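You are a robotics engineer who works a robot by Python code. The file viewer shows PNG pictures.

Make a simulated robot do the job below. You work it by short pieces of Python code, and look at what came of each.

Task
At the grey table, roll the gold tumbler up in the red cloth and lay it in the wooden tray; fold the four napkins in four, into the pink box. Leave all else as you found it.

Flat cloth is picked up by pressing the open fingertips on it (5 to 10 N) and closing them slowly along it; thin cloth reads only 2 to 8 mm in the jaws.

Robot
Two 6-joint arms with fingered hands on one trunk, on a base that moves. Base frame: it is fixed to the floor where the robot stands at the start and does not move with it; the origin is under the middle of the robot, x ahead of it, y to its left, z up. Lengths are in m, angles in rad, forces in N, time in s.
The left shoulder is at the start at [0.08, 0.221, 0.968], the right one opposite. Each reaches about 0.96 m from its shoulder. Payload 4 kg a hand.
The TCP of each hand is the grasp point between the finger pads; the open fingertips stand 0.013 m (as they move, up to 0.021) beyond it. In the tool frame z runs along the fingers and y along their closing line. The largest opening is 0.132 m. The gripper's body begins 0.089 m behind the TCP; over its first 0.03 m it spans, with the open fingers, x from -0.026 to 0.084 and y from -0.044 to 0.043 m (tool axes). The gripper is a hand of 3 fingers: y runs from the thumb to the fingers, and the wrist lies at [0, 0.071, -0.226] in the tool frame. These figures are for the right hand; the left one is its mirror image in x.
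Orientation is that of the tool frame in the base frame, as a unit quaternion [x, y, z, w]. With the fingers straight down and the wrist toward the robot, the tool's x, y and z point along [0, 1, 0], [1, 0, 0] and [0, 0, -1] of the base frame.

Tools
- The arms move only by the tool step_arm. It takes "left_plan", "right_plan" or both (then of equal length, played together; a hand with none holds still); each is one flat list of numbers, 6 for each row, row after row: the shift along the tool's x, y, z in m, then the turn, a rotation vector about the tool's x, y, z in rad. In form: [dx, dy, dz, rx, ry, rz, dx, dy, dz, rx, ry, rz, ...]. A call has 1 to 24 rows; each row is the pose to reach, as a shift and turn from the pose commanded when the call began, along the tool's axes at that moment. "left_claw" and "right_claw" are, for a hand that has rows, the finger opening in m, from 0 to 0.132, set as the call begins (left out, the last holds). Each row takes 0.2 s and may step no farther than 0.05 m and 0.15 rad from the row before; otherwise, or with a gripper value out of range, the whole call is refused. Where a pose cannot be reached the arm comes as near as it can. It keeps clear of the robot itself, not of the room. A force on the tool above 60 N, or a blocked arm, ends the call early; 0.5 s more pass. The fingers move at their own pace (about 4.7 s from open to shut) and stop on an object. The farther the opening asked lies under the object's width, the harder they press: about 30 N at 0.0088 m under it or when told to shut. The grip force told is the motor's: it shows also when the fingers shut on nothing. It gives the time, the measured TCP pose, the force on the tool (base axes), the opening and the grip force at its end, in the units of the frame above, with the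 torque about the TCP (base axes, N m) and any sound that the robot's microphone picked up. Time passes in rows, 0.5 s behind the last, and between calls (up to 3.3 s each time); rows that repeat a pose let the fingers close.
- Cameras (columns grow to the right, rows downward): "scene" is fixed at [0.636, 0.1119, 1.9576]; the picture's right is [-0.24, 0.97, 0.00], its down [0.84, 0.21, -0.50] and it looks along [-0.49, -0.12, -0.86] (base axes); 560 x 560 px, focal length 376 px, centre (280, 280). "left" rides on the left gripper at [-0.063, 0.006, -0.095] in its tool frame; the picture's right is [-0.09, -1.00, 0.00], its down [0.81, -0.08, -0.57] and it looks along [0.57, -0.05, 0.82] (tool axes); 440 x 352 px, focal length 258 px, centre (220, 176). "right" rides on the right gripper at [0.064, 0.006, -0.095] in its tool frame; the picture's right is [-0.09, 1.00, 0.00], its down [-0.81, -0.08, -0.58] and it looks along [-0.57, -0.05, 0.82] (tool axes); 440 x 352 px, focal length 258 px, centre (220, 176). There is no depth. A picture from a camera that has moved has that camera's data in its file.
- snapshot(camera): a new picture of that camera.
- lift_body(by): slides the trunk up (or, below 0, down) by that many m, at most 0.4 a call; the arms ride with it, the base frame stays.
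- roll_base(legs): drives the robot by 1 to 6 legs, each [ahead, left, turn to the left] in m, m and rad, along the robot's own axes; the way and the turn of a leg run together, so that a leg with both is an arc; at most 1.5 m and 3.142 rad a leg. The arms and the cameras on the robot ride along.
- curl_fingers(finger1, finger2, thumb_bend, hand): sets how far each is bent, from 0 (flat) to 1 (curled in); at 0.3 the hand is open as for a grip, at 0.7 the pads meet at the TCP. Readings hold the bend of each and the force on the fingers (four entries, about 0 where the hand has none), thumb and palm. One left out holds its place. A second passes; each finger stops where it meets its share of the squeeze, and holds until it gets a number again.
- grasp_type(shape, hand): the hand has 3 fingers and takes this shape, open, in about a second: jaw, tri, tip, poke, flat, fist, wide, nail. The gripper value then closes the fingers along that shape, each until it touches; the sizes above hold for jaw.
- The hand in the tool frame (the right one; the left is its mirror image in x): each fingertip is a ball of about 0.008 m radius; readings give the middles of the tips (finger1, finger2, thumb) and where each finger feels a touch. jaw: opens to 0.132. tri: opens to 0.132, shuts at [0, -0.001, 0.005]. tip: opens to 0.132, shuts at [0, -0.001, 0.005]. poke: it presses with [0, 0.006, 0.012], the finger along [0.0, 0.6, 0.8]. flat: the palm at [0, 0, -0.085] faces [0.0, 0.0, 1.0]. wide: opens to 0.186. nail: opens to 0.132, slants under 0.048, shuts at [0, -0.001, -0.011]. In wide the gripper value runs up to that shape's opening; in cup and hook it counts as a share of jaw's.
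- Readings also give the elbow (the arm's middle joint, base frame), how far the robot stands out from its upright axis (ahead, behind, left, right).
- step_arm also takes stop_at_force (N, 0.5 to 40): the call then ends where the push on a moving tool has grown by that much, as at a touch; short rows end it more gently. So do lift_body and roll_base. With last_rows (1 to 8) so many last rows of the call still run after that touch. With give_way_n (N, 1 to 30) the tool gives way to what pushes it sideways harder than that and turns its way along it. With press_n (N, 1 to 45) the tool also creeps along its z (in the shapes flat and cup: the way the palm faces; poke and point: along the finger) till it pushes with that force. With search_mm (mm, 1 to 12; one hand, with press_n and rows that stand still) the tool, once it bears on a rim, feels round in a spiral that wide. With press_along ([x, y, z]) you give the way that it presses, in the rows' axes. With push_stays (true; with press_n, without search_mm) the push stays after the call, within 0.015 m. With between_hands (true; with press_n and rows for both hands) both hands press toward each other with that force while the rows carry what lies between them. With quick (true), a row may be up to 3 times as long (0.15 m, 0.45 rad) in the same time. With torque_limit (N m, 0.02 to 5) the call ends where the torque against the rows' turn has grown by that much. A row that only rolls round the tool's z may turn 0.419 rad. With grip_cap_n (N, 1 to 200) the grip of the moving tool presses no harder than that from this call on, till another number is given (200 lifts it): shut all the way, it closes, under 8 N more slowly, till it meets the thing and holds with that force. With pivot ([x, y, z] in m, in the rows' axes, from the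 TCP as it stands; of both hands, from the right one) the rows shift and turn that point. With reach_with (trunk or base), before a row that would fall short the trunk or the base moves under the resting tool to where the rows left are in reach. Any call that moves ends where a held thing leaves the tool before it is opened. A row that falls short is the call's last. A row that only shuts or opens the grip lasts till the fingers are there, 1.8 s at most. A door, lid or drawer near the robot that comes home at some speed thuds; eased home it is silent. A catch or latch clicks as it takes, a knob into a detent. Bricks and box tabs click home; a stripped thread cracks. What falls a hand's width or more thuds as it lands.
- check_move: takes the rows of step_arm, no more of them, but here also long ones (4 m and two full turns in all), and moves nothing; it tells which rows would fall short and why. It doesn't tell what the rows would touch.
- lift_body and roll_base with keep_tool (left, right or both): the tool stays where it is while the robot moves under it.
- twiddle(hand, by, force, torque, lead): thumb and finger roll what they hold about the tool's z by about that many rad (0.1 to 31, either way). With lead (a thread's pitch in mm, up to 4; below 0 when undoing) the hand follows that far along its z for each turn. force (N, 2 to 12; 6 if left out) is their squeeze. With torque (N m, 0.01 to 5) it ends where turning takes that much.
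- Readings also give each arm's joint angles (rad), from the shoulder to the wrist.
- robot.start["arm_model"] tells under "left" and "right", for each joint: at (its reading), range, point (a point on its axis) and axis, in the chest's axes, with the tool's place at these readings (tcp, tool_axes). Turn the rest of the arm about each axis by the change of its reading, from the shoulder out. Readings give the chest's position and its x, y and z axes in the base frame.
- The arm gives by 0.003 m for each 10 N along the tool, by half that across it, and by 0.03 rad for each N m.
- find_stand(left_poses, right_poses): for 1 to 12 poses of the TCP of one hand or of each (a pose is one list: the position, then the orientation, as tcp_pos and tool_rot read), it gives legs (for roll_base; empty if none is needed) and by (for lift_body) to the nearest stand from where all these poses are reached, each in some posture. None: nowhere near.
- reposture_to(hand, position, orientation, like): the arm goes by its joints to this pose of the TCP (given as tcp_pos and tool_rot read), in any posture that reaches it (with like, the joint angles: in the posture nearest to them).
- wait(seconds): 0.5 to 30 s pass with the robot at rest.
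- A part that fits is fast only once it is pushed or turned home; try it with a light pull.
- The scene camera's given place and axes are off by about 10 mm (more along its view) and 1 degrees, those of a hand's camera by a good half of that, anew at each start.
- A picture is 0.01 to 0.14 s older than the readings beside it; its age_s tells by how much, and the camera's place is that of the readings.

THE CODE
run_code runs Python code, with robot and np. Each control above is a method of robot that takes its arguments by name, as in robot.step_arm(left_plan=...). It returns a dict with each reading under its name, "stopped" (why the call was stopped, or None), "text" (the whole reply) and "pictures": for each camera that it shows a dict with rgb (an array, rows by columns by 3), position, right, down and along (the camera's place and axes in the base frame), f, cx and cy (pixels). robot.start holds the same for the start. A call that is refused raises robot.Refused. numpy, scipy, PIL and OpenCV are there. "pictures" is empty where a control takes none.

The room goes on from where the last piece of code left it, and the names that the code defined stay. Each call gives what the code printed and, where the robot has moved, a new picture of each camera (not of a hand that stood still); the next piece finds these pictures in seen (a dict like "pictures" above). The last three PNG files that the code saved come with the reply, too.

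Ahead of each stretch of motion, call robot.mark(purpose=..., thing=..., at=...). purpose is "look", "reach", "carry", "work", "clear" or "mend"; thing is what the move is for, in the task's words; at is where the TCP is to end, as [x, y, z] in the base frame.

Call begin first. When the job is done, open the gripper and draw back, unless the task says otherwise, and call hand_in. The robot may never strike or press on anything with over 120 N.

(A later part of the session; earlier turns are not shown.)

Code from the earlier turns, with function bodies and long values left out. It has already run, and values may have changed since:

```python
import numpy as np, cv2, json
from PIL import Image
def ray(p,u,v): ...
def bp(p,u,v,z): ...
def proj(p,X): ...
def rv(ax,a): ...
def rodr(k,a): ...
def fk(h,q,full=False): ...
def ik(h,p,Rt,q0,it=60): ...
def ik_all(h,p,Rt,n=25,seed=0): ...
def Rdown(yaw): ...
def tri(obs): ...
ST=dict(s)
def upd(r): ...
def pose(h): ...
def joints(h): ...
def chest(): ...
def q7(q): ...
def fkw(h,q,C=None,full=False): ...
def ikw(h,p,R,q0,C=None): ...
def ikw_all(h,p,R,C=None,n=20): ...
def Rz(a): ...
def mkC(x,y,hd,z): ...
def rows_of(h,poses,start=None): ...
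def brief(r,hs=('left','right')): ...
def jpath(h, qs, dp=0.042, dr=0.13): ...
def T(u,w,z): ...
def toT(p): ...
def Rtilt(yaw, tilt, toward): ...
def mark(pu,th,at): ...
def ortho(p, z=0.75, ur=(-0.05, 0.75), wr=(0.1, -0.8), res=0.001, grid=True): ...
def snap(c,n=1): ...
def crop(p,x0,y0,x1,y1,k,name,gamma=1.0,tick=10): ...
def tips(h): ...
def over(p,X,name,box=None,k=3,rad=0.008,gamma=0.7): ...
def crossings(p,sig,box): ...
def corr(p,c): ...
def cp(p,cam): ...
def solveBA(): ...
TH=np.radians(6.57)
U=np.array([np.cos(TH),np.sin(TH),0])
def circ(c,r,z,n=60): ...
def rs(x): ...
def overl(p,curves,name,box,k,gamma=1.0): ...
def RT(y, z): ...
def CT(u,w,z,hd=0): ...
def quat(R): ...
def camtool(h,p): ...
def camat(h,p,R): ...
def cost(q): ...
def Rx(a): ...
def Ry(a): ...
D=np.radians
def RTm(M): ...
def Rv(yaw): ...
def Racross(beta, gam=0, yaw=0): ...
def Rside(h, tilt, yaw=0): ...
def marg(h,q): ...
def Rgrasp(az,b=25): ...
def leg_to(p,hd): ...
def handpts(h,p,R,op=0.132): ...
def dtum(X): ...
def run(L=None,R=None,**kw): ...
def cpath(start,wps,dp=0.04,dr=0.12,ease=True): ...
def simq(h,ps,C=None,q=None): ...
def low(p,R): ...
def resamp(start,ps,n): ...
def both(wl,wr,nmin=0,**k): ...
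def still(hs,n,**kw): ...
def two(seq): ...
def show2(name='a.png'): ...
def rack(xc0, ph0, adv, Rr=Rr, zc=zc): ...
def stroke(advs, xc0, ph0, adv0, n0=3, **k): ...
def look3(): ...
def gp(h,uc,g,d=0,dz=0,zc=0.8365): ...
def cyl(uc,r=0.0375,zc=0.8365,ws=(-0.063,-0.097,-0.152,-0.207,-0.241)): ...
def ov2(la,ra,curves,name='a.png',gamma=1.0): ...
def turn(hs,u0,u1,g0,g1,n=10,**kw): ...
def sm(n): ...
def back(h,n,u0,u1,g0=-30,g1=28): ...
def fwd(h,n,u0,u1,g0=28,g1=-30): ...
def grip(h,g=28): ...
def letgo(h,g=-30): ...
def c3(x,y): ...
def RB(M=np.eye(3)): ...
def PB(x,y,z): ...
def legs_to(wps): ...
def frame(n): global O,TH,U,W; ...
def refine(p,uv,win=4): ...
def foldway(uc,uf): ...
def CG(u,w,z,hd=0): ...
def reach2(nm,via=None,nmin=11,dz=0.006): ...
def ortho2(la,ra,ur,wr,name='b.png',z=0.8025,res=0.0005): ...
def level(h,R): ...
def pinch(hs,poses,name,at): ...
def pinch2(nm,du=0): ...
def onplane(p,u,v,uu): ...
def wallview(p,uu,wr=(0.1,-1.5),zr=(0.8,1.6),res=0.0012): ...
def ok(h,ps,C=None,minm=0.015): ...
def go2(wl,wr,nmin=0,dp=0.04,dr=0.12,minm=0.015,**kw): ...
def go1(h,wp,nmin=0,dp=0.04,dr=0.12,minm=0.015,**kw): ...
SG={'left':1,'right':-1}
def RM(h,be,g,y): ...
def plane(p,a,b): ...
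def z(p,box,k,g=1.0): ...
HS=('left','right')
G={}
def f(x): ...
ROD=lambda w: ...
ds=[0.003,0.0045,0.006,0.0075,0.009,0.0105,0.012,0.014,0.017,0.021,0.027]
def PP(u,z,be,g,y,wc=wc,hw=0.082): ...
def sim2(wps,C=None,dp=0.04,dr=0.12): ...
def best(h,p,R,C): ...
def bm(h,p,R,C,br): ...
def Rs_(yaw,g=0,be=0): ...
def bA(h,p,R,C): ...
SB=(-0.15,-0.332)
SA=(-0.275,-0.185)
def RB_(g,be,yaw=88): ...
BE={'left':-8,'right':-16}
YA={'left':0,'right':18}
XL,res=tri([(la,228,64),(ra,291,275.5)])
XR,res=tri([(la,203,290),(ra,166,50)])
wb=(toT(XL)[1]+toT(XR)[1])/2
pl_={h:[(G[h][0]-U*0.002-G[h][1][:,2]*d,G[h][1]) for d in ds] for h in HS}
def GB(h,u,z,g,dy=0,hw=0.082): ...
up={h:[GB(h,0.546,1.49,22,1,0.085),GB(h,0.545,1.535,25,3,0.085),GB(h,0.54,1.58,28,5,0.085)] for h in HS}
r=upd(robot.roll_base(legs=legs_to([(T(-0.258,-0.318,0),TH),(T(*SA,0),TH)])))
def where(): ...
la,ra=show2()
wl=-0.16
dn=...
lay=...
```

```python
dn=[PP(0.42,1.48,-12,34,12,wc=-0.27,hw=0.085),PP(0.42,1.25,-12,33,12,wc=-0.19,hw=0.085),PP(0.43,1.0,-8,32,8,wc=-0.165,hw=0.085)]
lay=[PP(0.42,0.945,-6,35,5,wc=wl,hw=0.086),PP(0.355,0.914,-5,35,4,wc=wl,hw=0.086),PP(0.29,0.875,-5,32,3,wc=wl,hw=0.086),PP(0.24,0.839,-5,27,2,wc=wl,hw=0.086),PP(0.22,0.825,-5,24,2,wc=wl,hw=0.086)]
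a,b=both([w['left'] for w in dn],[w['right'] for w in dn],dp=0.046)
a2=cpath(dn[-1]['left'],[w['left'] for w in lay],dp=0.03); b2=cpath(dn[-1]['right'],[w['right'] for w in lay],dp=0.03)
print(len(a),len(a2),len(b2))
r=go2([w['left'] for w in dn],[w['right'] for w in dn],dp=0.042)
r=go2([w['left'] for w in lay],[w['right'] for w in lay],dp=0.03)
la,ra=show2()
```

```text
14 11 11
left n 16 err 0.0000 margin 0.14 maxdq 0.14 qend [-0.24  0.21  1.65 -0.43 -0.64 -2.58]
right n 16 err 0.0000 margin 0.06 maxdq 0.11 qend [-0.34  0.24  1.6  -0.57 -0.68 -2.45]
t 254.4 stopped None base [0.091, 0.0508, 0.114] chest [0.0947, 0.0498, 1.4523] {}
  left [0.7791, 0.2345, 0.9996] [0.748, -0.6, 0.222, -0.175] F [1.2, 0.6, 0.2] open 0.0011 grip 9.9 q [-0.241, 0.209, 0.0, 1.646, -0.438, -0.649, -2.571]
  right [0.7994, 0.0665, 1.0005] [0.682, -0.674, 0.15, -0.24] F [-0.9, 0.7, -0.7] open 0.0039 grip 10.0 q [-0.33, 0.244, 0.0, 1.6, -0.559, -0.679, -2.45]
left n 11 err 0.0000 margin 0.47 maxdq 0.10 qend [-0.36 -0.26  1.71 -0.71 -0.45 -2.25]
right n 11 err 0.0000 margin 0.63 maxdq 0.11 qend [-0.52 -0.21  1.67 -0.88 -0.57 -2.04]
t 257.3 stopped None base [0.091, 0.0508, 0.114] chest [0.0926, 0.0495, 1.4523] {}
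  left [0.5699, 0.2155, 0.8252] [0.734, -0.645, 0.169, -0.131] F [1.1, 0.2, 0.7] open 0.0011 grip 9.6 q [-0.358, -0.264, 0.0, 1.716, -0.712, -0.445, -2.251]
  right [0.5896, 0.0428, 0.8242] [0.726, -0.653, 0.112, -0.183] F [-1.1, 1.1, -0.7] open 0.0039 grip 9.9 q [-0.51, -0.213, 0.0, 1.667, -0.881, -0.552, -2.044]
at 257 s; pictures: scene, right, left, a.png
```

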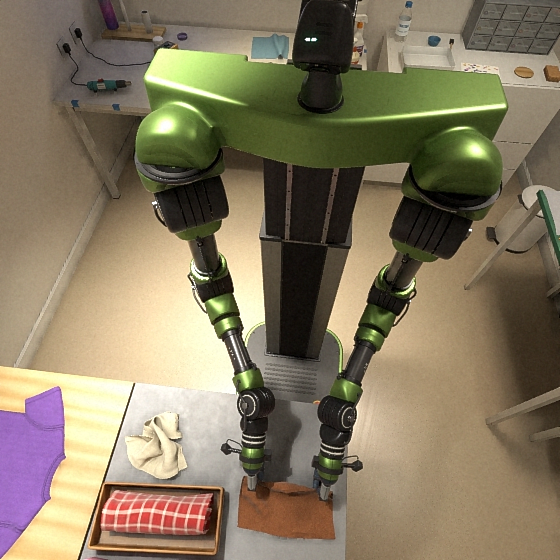

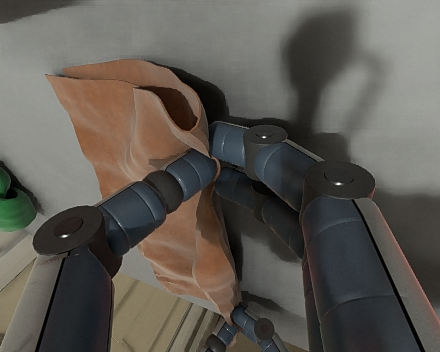

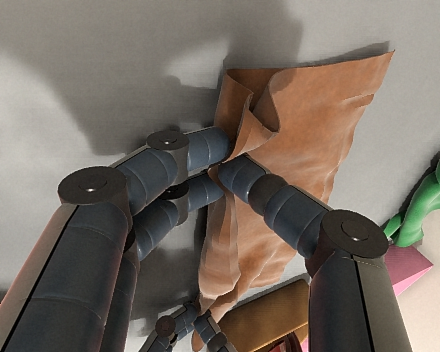

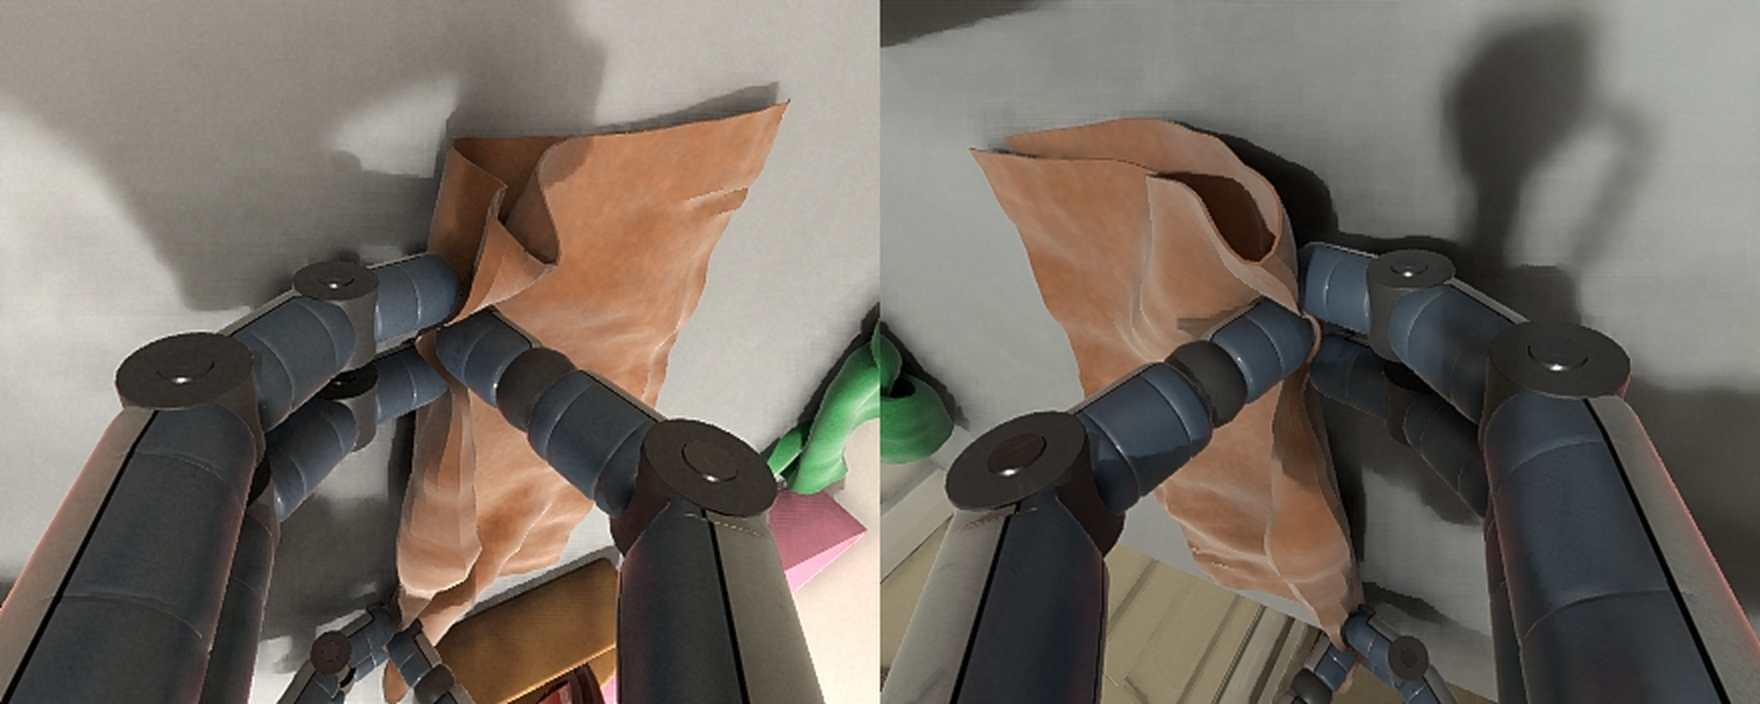

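```python
mark('clear','brown napkin',T(0.16,-0.07,0.92))
hw=0.086
rel=[PP(0.212,0.824,-5,24,2,wc=wl,hw=hw),PP(0.195,0.826,-5,24,2,wc=wl,hw=hw),PP(0.172,0.838,-5,24,2,wc=wl,hw=hw)]
a,b=both([w['left'] for w in rel],[w['right'] for w in rel],nmin=6)
a+=cpath(a[-1],[(T(0.16,-0.06,0.90),RM('left',-6,22,6))],dp=0.03)
b+=resamp(b[-1],cpath(b[-1],[(T(0.165,-0.235,0.905),RM('right',-3,16,16))],dp=0.03),len(a)-len(b))
assert ok('left',a) and ok('right',b)
r=run(L=a,R=b,left_claw=0.044,right_claw=0.044)
la,ra=show2()
Sx=cp(snap('scene'),'scene')
Image.fromarray(np.hstack([ortho(p,0.804,(0.12,0.44),(0.02,-0.34),0.0007) for p in(la,Sx,ra)])).save('b.png')
```

```text
left n 9 err 0.0000 margin 0.50 maxdq 0.09 qend [-0.41 -0.43  2.07 -0.61 -0.69 -2.33]
right n 9 err 0.0000 margin 0.61 maxdq 0.22 qend [-0.7  -0.21  1.96 -0.81 -1.17 -2.05]
t 259.7 stopped None base [0.091, 0.0508, 0.114] chest [0.0921, 0.0497, 1.4523] {}
  left [0.5085, 0.2229, 0.9001] [0.759, -0.621, 0.157, -0.117] F [1.2, 0.7, -0.1] open 0.0442 grip 0.0 q [-0.414, -0.431, 0.0, 2.073, -0.614, -0.695, -2.327]
  right [0.5332, 0.0498, 0.9051] [-0.642, 0.754, -0.089, 0.107] F [-0.6, 0.1, -0.3] open 0.0437 grip 0.0 q [-0.703, -0.208, 0.0, 1.963, -0.805, -1.182, -2.058]
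at 260 s; pictures: scene, right, left, a.png, b.png
```

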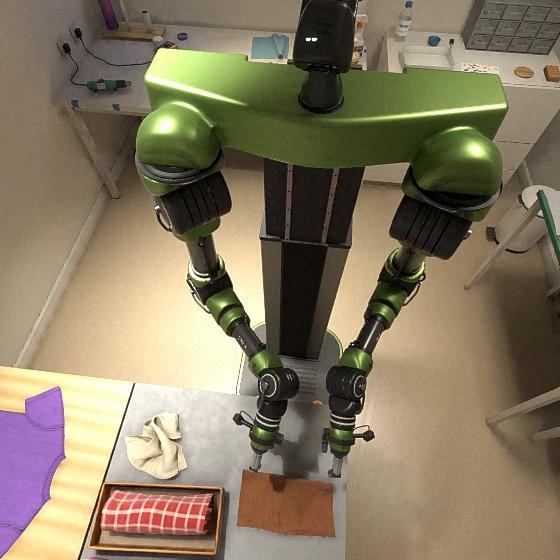

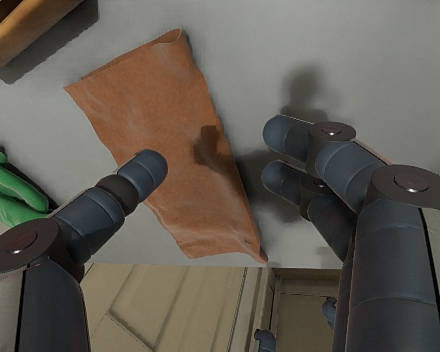

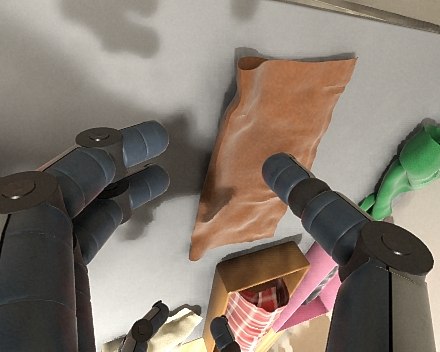

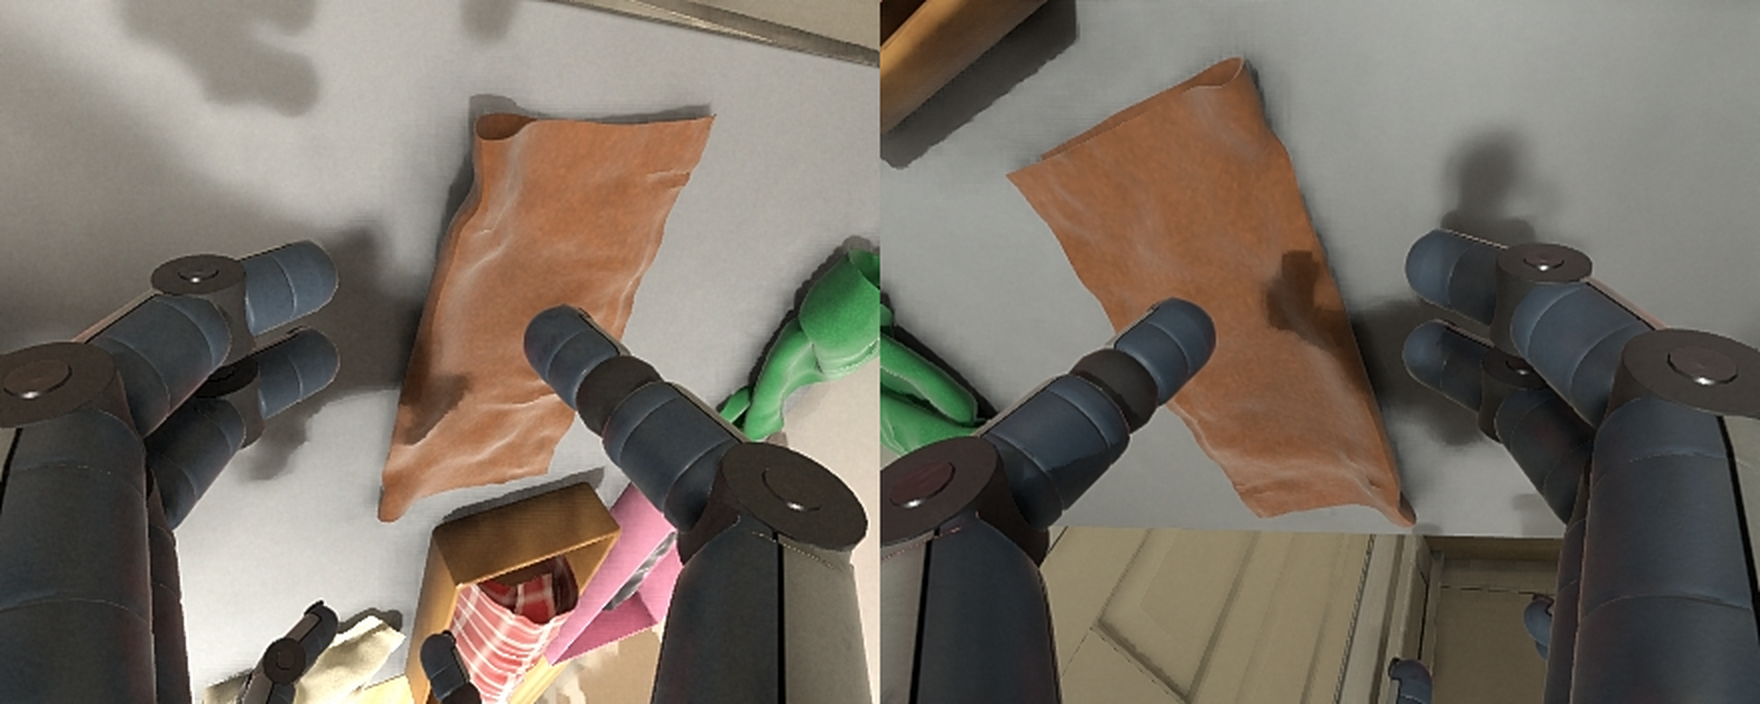

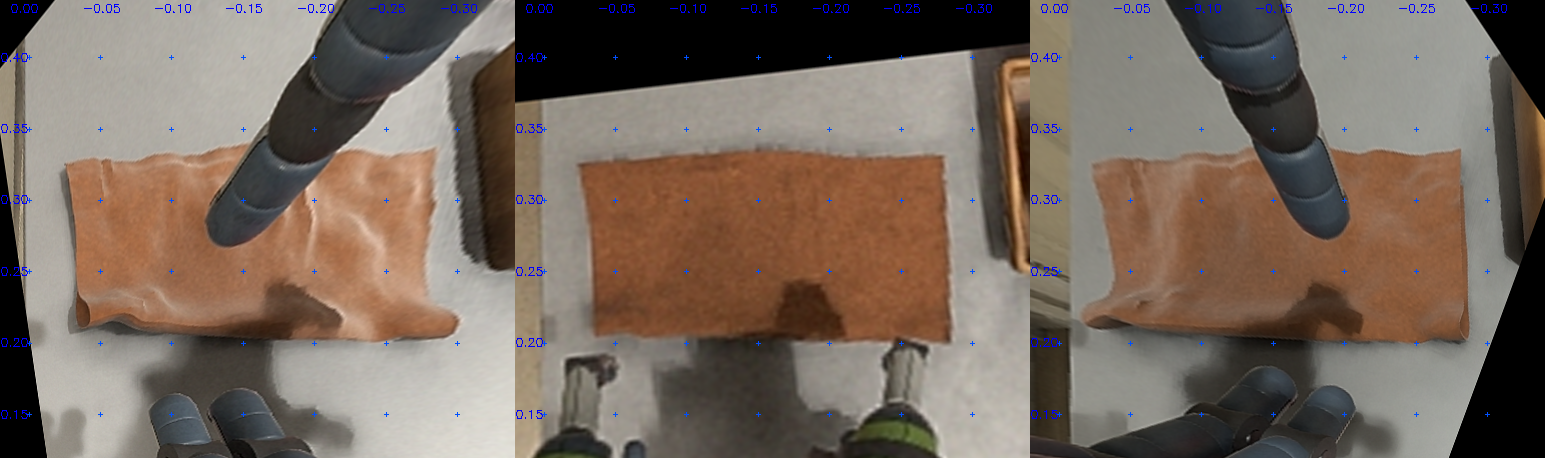

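```python
def centre_pinch(cS,yS,name,left_wp=None):
    Rp=level('right',RTm(Rv(yS)))
    mark('reach',name,T(*cS,0.815))
    p=toT(pose('right')[0])
    wr_=[(T(cS[0]-0.03,cS[1]-0.03,0.89),RTm(Ry(-D(6))@Rv(125))),(T(cS[0],cS[1]-0.003,0.85),RTm(Rv(yS+6))),(T(*cS,0.8185),Rp)]
    wl_=left_wp or [(T(0.15,0.0,0.93),RM('left',-12,24,16)),(T(0.15,0.05,0.94),RM('left',-16,24,28))]
    b=cpath(pose('right'),wr_); a=cpath(pose('left'),wl_); n=max(len(a),len(b)); a=a+[a[-1]]*(n-len(a)); b=[pose('right')]*(n-len(b))+b
    assert ok('left',a) and ok('right',b)
    r=run(L=a,R=b)
    mark('work',name,T(*cS,0.815))
    r=run(R=[(T(*cS,0.8175),level('right',RTm(Rv(yS))))]*4,press_n=7)
    print(toT(tips('right')).round(4).tolist())
    r=still(['right'],8,press_n=7,grip_cap_n=10,right_claw=0.0)
    print(ST['right_fingertips'])
cS=(0.266,-0.153); yS=91
centre_pinch(cS,yS,'brown napkin')
la,ra=show2()
Sx=cp(snap('scene'),'scene')
Image.fromarray(np.hstack([ortho(p,0.804,(0.12,0.44),(0.02,-0.34),0.0007) for p in(la,Sx,ra)])).save('b.png')
```

```text
left n 12 err 0.0000 margin 0.35 maxdq 0.14 qend [-0.02 -0.55  2.22 -0.46 -0.59 -2.36]
right n 12 err 0.0000 margin 0.21 maxdq 0.16 qend [-0.61  0.58  0.76 -0.57 -1.74 -0.96]
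t 262.6 stopped None base [0.091, 0.0508, 0.114] chest [0.0929, 0.0506, 1.4523] {}
  left [0.4856, 0.3314, 0.9393] [0.844, -0.477, 0.216, -0.118] F [1.0, 0.1, 0.3] open 0.0442 grip 0.1 q [-0.014, -0.555, 0.0, 2.225, -0.454, -0.583, -2.363]
  right [0.6244, 0.1425, 0.8197] [-0.067, 0.998, 0.005, 0.001] F [-0.3, -0.7, 0.3] open 0.0437 grip 0.0 q [-0.613, 0.56, 0.0, 0.803, -0.567, -1.754, -0.97]
t 264.2 stopped None base [0.091, 0.0508, 0.114] chest [0.0917, 0.0505, 1.4523] {}
  right [0.6248, 0.142, 0.8147] [-0.064, 0.998, 0.003, -0.002] F [-0.8, -1.0, 9.9] open 0.0437 grip 0.0 q [-0.609, 0.585, 0.0, 0.742, -0.564, -1.735, -0.953]
[[0.2537, -0.1235, 0.8101], [0.2783, -0.1238, 0.8104], [0.2675, -0.1841, 0.81]]
t 268.3 stopped None base [0.0911, 0.0508, 0.114] chest [0.0923, 0.0506, 1.4523] {}
  right [0.6244, 0.1427, 0.8151] [-0.065, 0.998, 0.004, -0.001] F [0.7, -0.3, 7.1] open 0.0 grip 10.2 q [-0.611, 0.578, 0.0, 0.757, -0.562, -1.738, -0.955]
[[0.0117, 0.0069, 0.0056], [-0.0122, 0.0058, 0.005], [-0.0003, -0.009, 0.0035]]
at 268 s; pictures: scene, right, left, a.png, b.png
```

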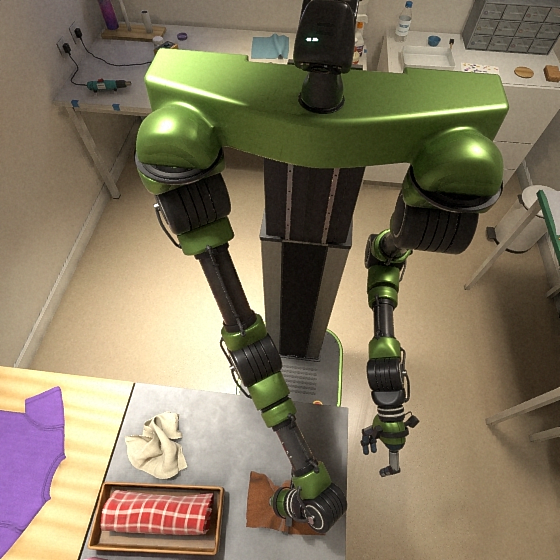

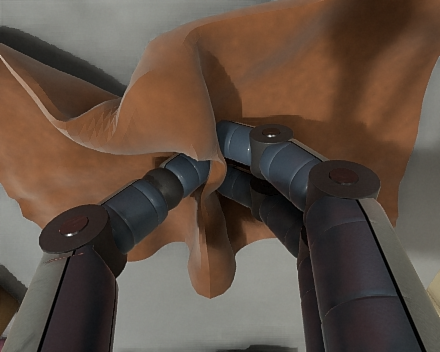

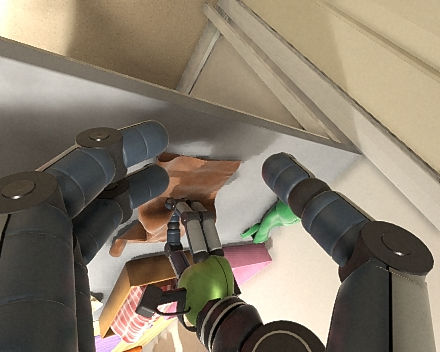

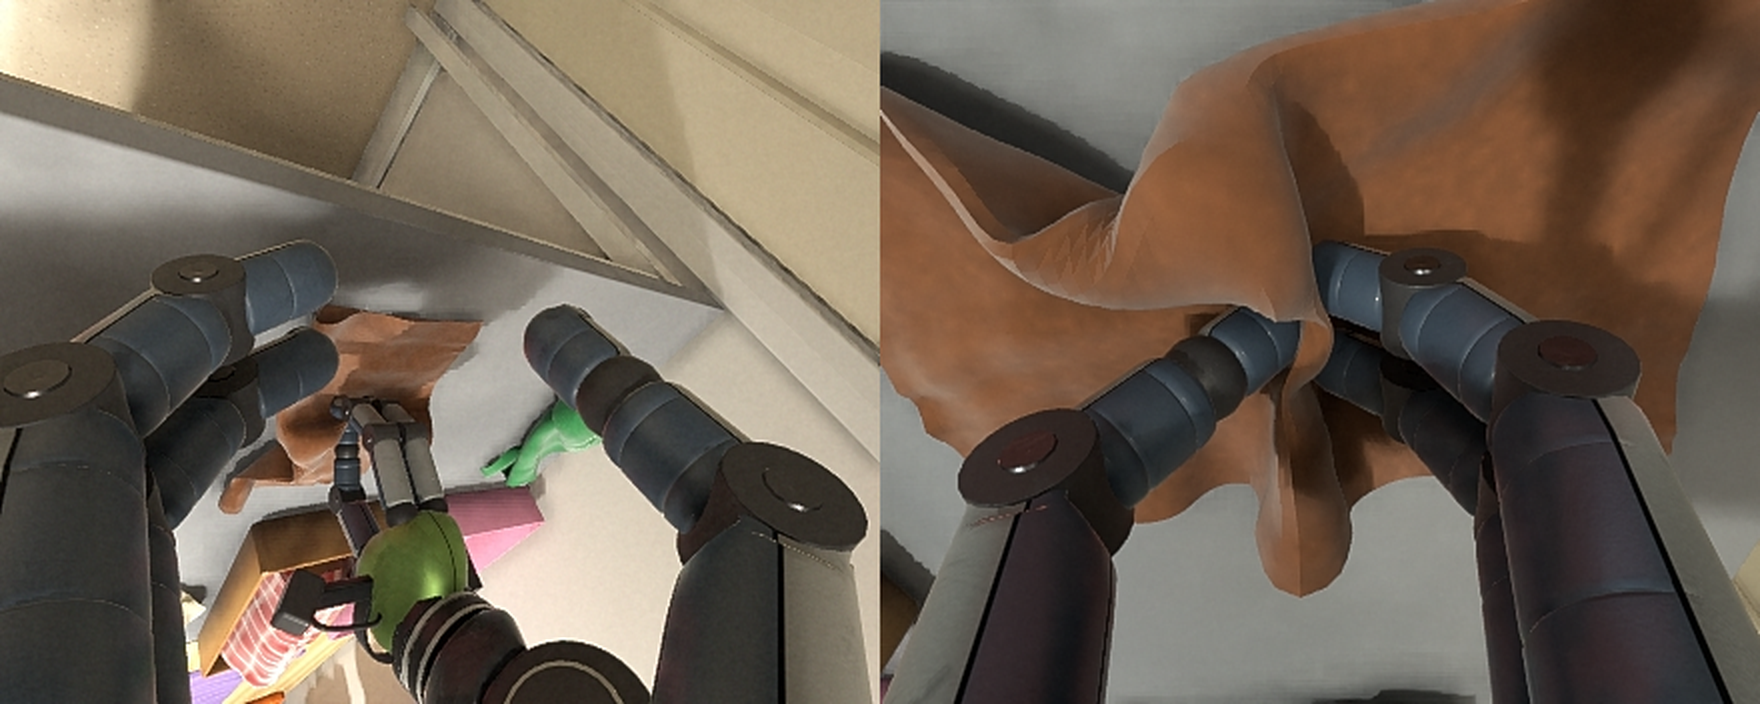

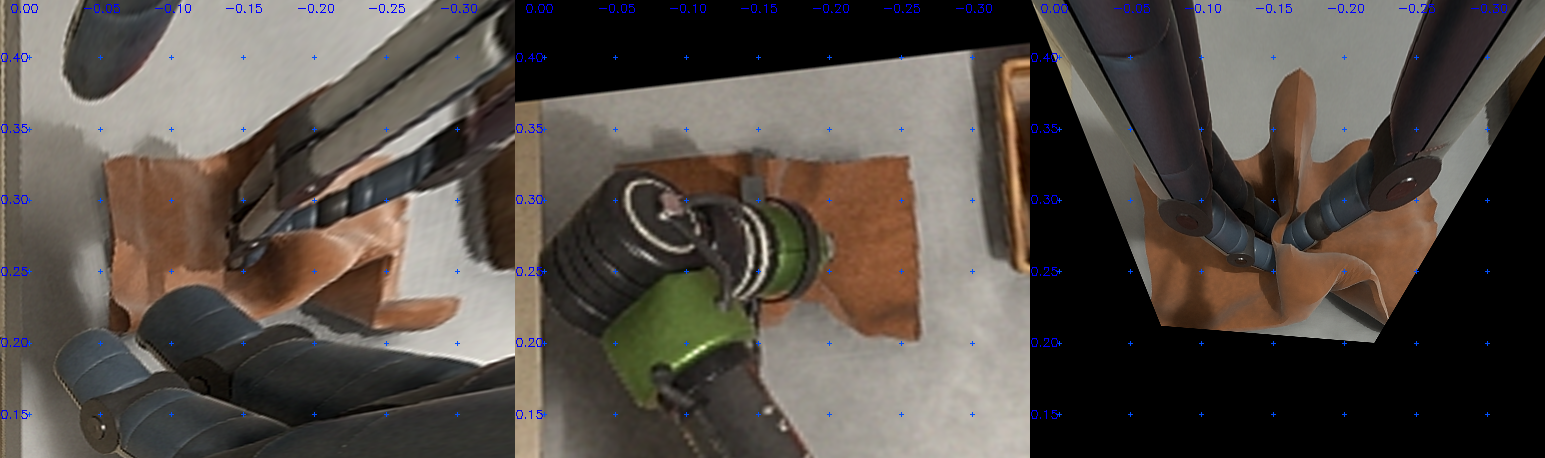

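```python
mark('carry','brown napkin',T(0.53,-0.566,0.84))
wp=[(T(*cS,0.86),RTm(Rv(92))),(T(0.27,-0.154,0.905),RTm(Rv(99))),(T(0.285,-0.157,0.95),RTm(Rv(105))),(T(0.335,-0.16,0.99),RTm(Rv(105))),(T(0.385,-0.16,1.0),RTm(Ry(-D(3))@Rv(96)))]
r=go1('right',wp,dp=0.025)
print(ST['right_fingertips'])
la,ra=show2()
crop(la,200,215,350,352,7,'b.png',gamma=0.9)
```

```text
right n 11 err 0.0000 margin 0.06 maxdq 0.13 qend [-0.51  0.82  0.86 -0.69 -1.88 -1.3 ]
t 271.4 stopped None base [0.091, 0.0508, 0.114] chest [0.0935, 0.0508, 1.4523] {}
  right [0.743, 0.1486, 0.9972] [-0.11, 0.994, -0.001, 0.025] F [-0.4, -0.5, 0.0] open 0.0 grip 10.0 q [-0.515, 0.808, 0.0, 0.883, -0.696, -1.887, -1.3]
[[0.0124, 0.006, 0.0049], [-0.0129, 0.0064, 0.0063], [-0.0003, -0.009, 0.0035]]
at 272 s; pictures: scene, right, a.png, b.png
```

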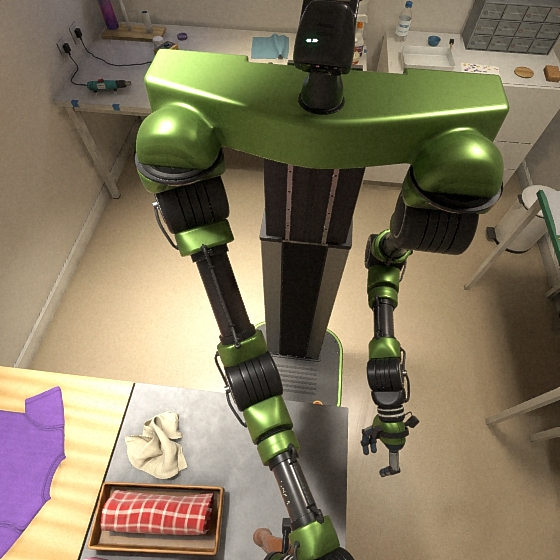

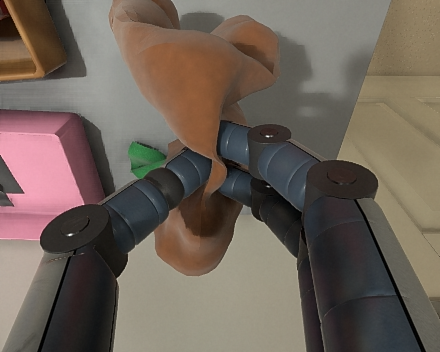

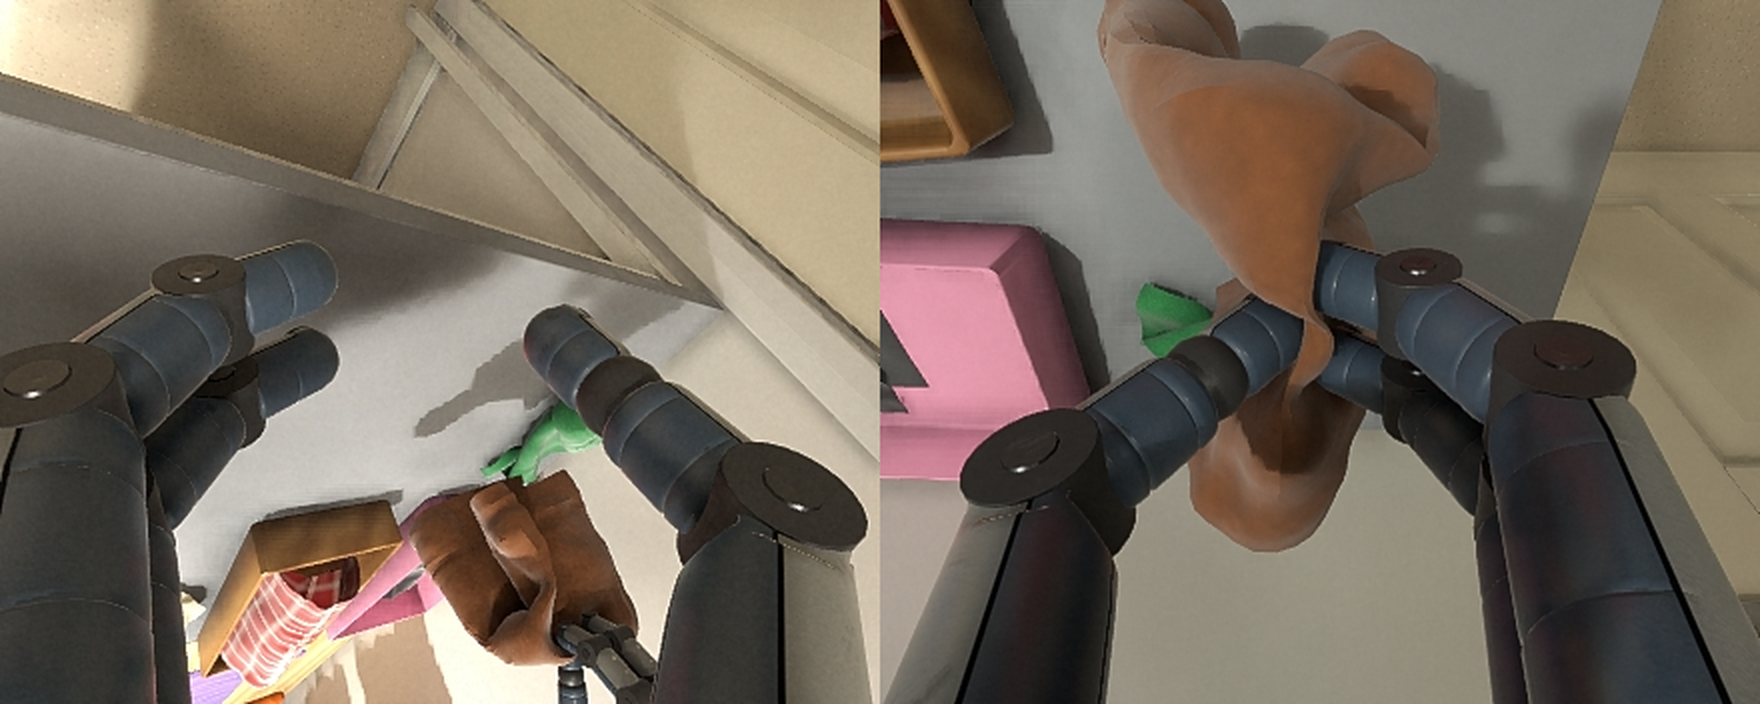

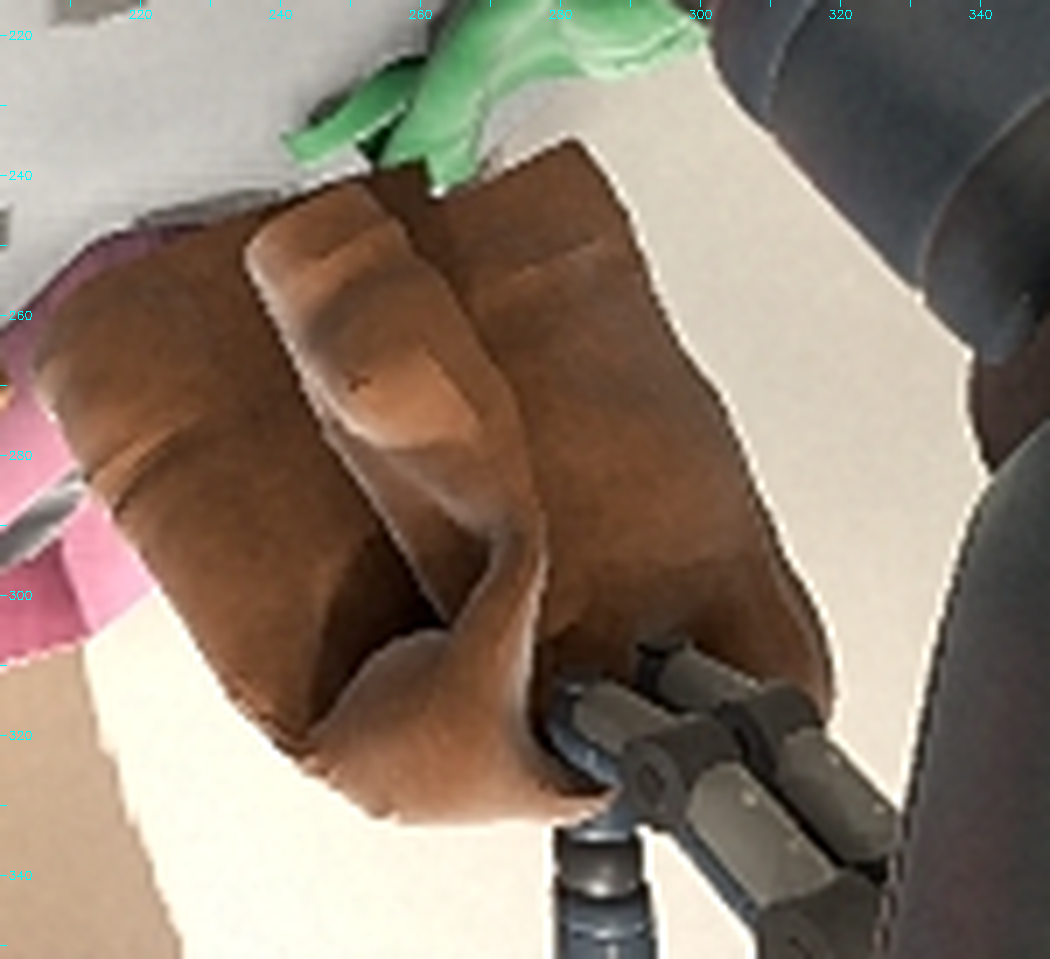

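```python
def to_SB():
    r=upd(robot.roll_base(legs=legs_to([(T(-0.255,-0.318,0),TH),(T(*SB,0),TH)]))); brief(r,HS); where(); return r
def to_SA():
    r=upd(robot.roll_base(legs=legs_to([(T(-0.258,-0.318,0),TH),(T(*SA,0),TH)]))); brief(r,HS); where(); return r
r=to_SB(); assert r['stopped'] is None
wp=[(T(0.534,-0.305,0.962),RB_(2,10,92)),(T(0.535,-0.36,0.93),RB_(2,18,89)),(T(0.533,-0.44,0.905),RB_(2,22)),(T(0.531,-0.495,0.887),RB_(2,20)),(T(0.529,-0.54,0.858),RB_(2,11)),(T(0.528,-0.57,0.837),RB_(2,3))]
r=go1('right',wp,dp=0.03)
la,ra=show2()
```

```text
t 274.7 stopped None base [0.2316, -0.0823, 0.108] chest [0.2343, -0.0811, 1.4523] {}
  left [0.6278, 0.1991, 0.9399] [0.843, -0.477, 0.219, -0.116] F [1.2, 0.3, 0.3] open 0.0442 grip 0.1 q [-0.009, -0.557, 0.0, 2.225, -0.445, -0.579, -2.367]
  right [0.8843, 0.0151, 0.9973] [-0.109, 0.994, -0.002, 0.026] F [-0.4, -0.3, -0.3] open 0.0 grip 9.8 q [-0.513, 0.805, 0.0, 0.885, -0.698, -1.885, -1.302]
stand [-0.1498 -0.3311] -0.38 chest z 1.452 [[0.276, -0.0969, 0.9399], [0.5098, -0.3091, 0.9973]]
right n 13 err 0.0000 margin 0.23 maxdq 0.17 qend [-0.07  0.72  0.58 -0.66 -1.39 -1.3 ]
t 278.7 stopped None base [0.2316, -0.0822, 0.108] chest [0.2361, -0.0822, 1.4523] {}
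  right [0.9327, -0.2414, 0.8355] [-0.042, 0.999, 0.029, 0.012] F [-0.2, -0.3, 0.4] open 0.0 grip 10.2 q [-0.072, 0.705, 0.0, 0.604, -0.651, -1.398, -1.316]
at 279 s; pictures: scene, right, left, a.png
```

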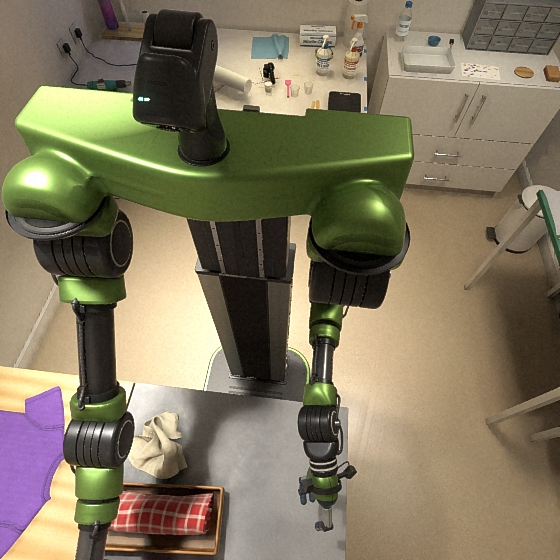

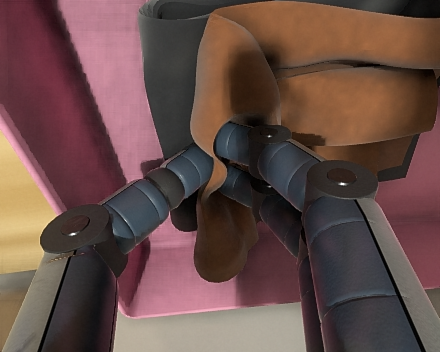

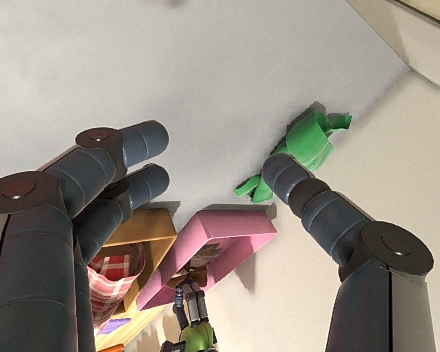

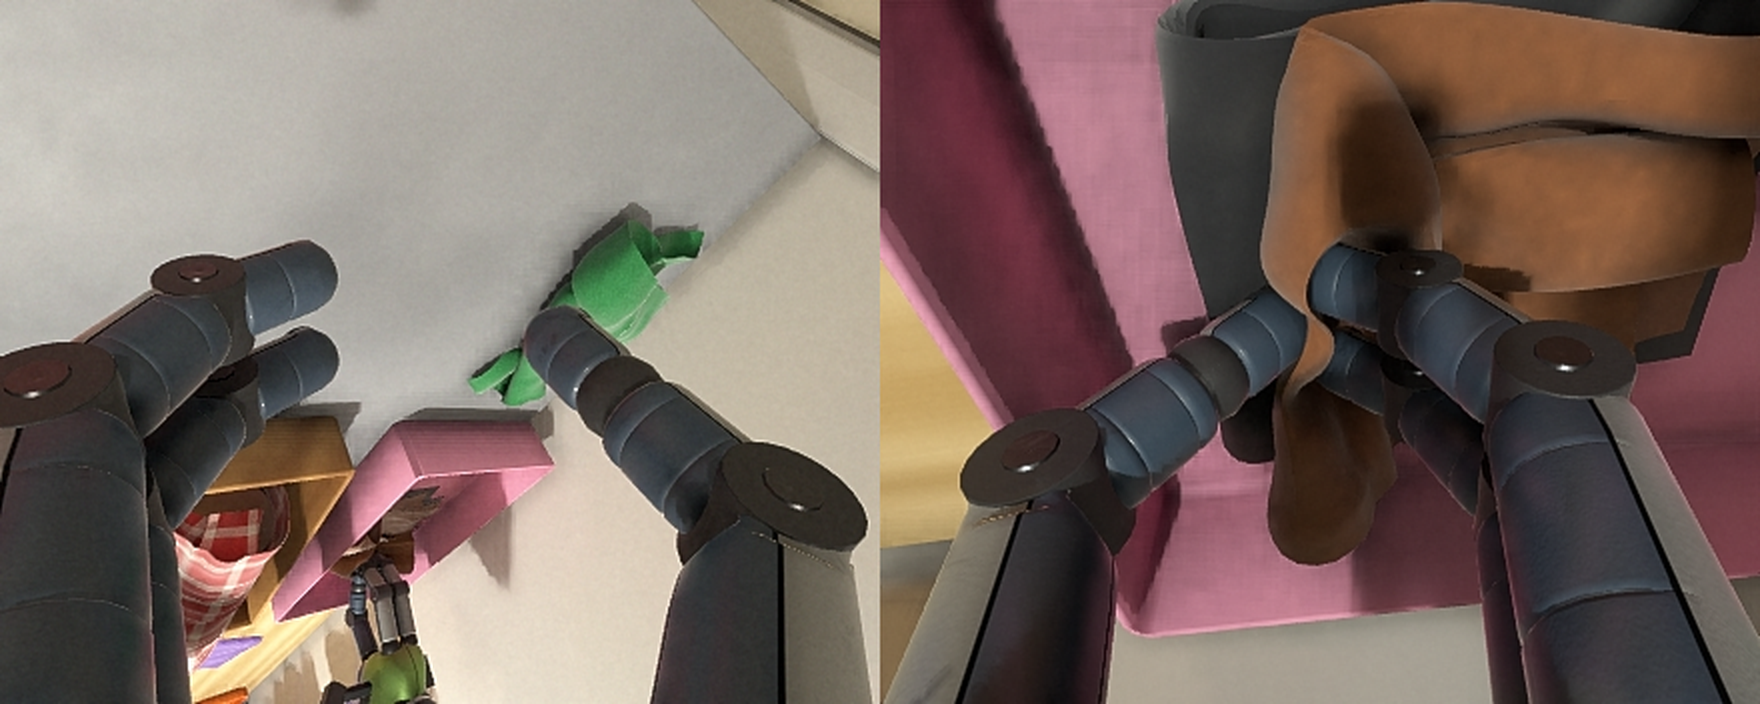

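```python
mark('clear','brown napkin',T(0.51,-0.56,0.93))
seq=[(T(0.528,-0.572,0.836),RB_(2,1)),(T(0.528,-0.575,0.836),RB_(2,0)),(T(0.528,-0.58,0.838),RB_(2,0)),(T(0.528,-0.587,0.843),RB_(2,0)),(T(0.528,-0.596,0.852),RB_(2,0)),(T(0.527,-0.602,0.87),RB_(2,0))]
seq+=cpath(seq[-1],[(T(0.52,-0.59,0.91),RB_(2,0)),(T(0.50,-0.56,0.95),RB_(2,0,92))])
assert ok('right',seq)
r=run(R=seq,right_claw=0.03)
la,ra=show2()
Image.fromarray(ortho(ra,0.82,(0.42,0.66),(-0.40,-0.66),0.0003)).save('b.png')
```

```text
right n 9 err 0.0000 margin 0.26 maxdq 0.19 qend [-0.12  0.52  1.25 -0.71 -1.74 -1.62]
t 281.0 stopped None base [0.2316, -0.0822, 0.108] chest [0.236, -0.0822, 1.4523] {}
  right [0.9031, -0.2357, 0.9504] [-0.074, 0.997, 0.0, 0.018] F [-0.1, -0.9, 0.2] open 0.0294 grip 0.1 q [-0.115, 0.511, 0.0, 1.265, -0.716, -1.751, -1.62]
at 281 s; pictures: scene, right, a.png, b.png
```

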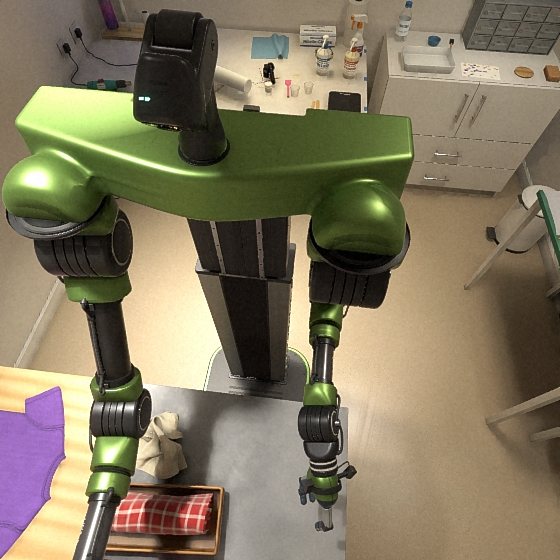

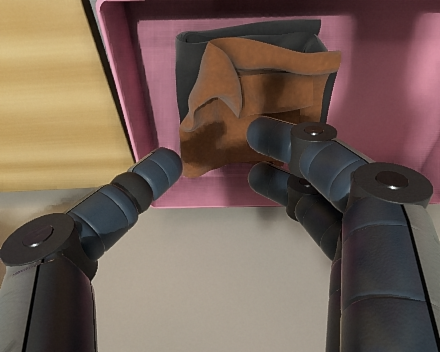

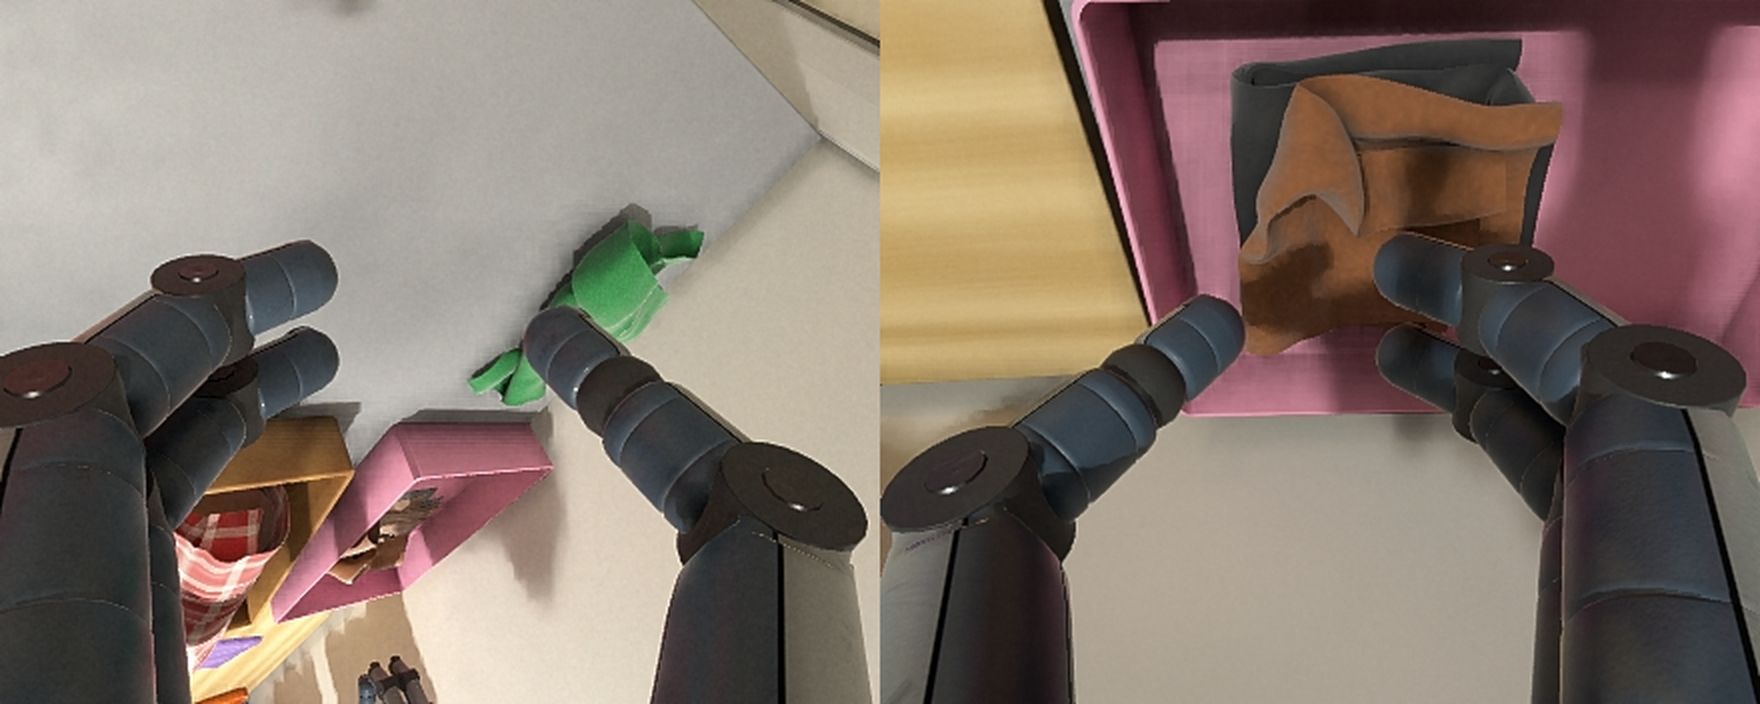

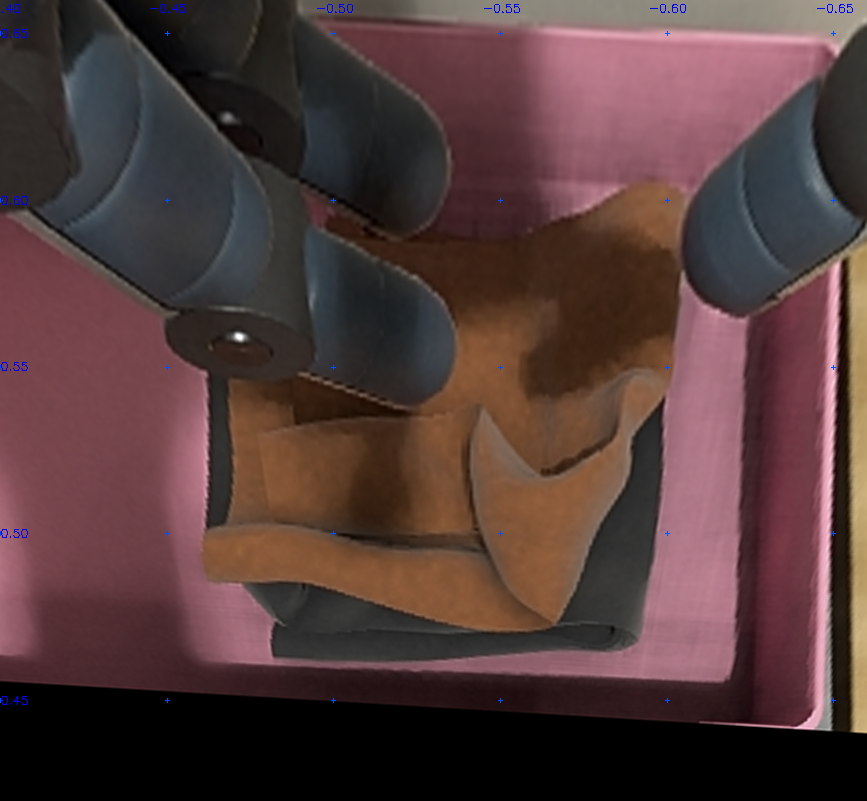

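```python
crop(ra,160,15,360,190,6,'a.png',gamma=0.7)
crop(la,150,230,240,305,12,'b.png',gamma=0.7)
Rb1,Lb1=ra,la
for nm,px in[('apex',(240,116)),('hinge near',(210,42)),('hinge far',(188,130))]:
    for z_ in(0.82,0.835,0.85):
        X=bp(ra,*px,z_); print(nm,toT(X).round(3),proj(la,X).round(1))
```

```text
apex [ 0.536 -0.543  0.82 ] [[187.3 271.7]]
apex [ 0.529 -0.544  0.835] [[186.6 278.7]]
apex [ 0.522 -0.544  0.85 ] [[185.8 286. ]]
hinge near [ 0.473 -0.565  0.82 ] [[158.1 281.1]]
hinge near [ 0.47  -0.565  0.835] [[158.9 288. ]]
hinge near [ 0.468 -0.564  0.85 ] [[159.6 295.1]]
hinge far [ 0.548 -0.593  0.82 ] [[182.2 280.1]]
hinge far [ 0.54  -0.59   0.835] [[181.8 286.4]]
hinge far [ 0.532 -0.588  0.85 ] [[181.3 293. ]]
at 281 s; pictures: a.png, b.png
```

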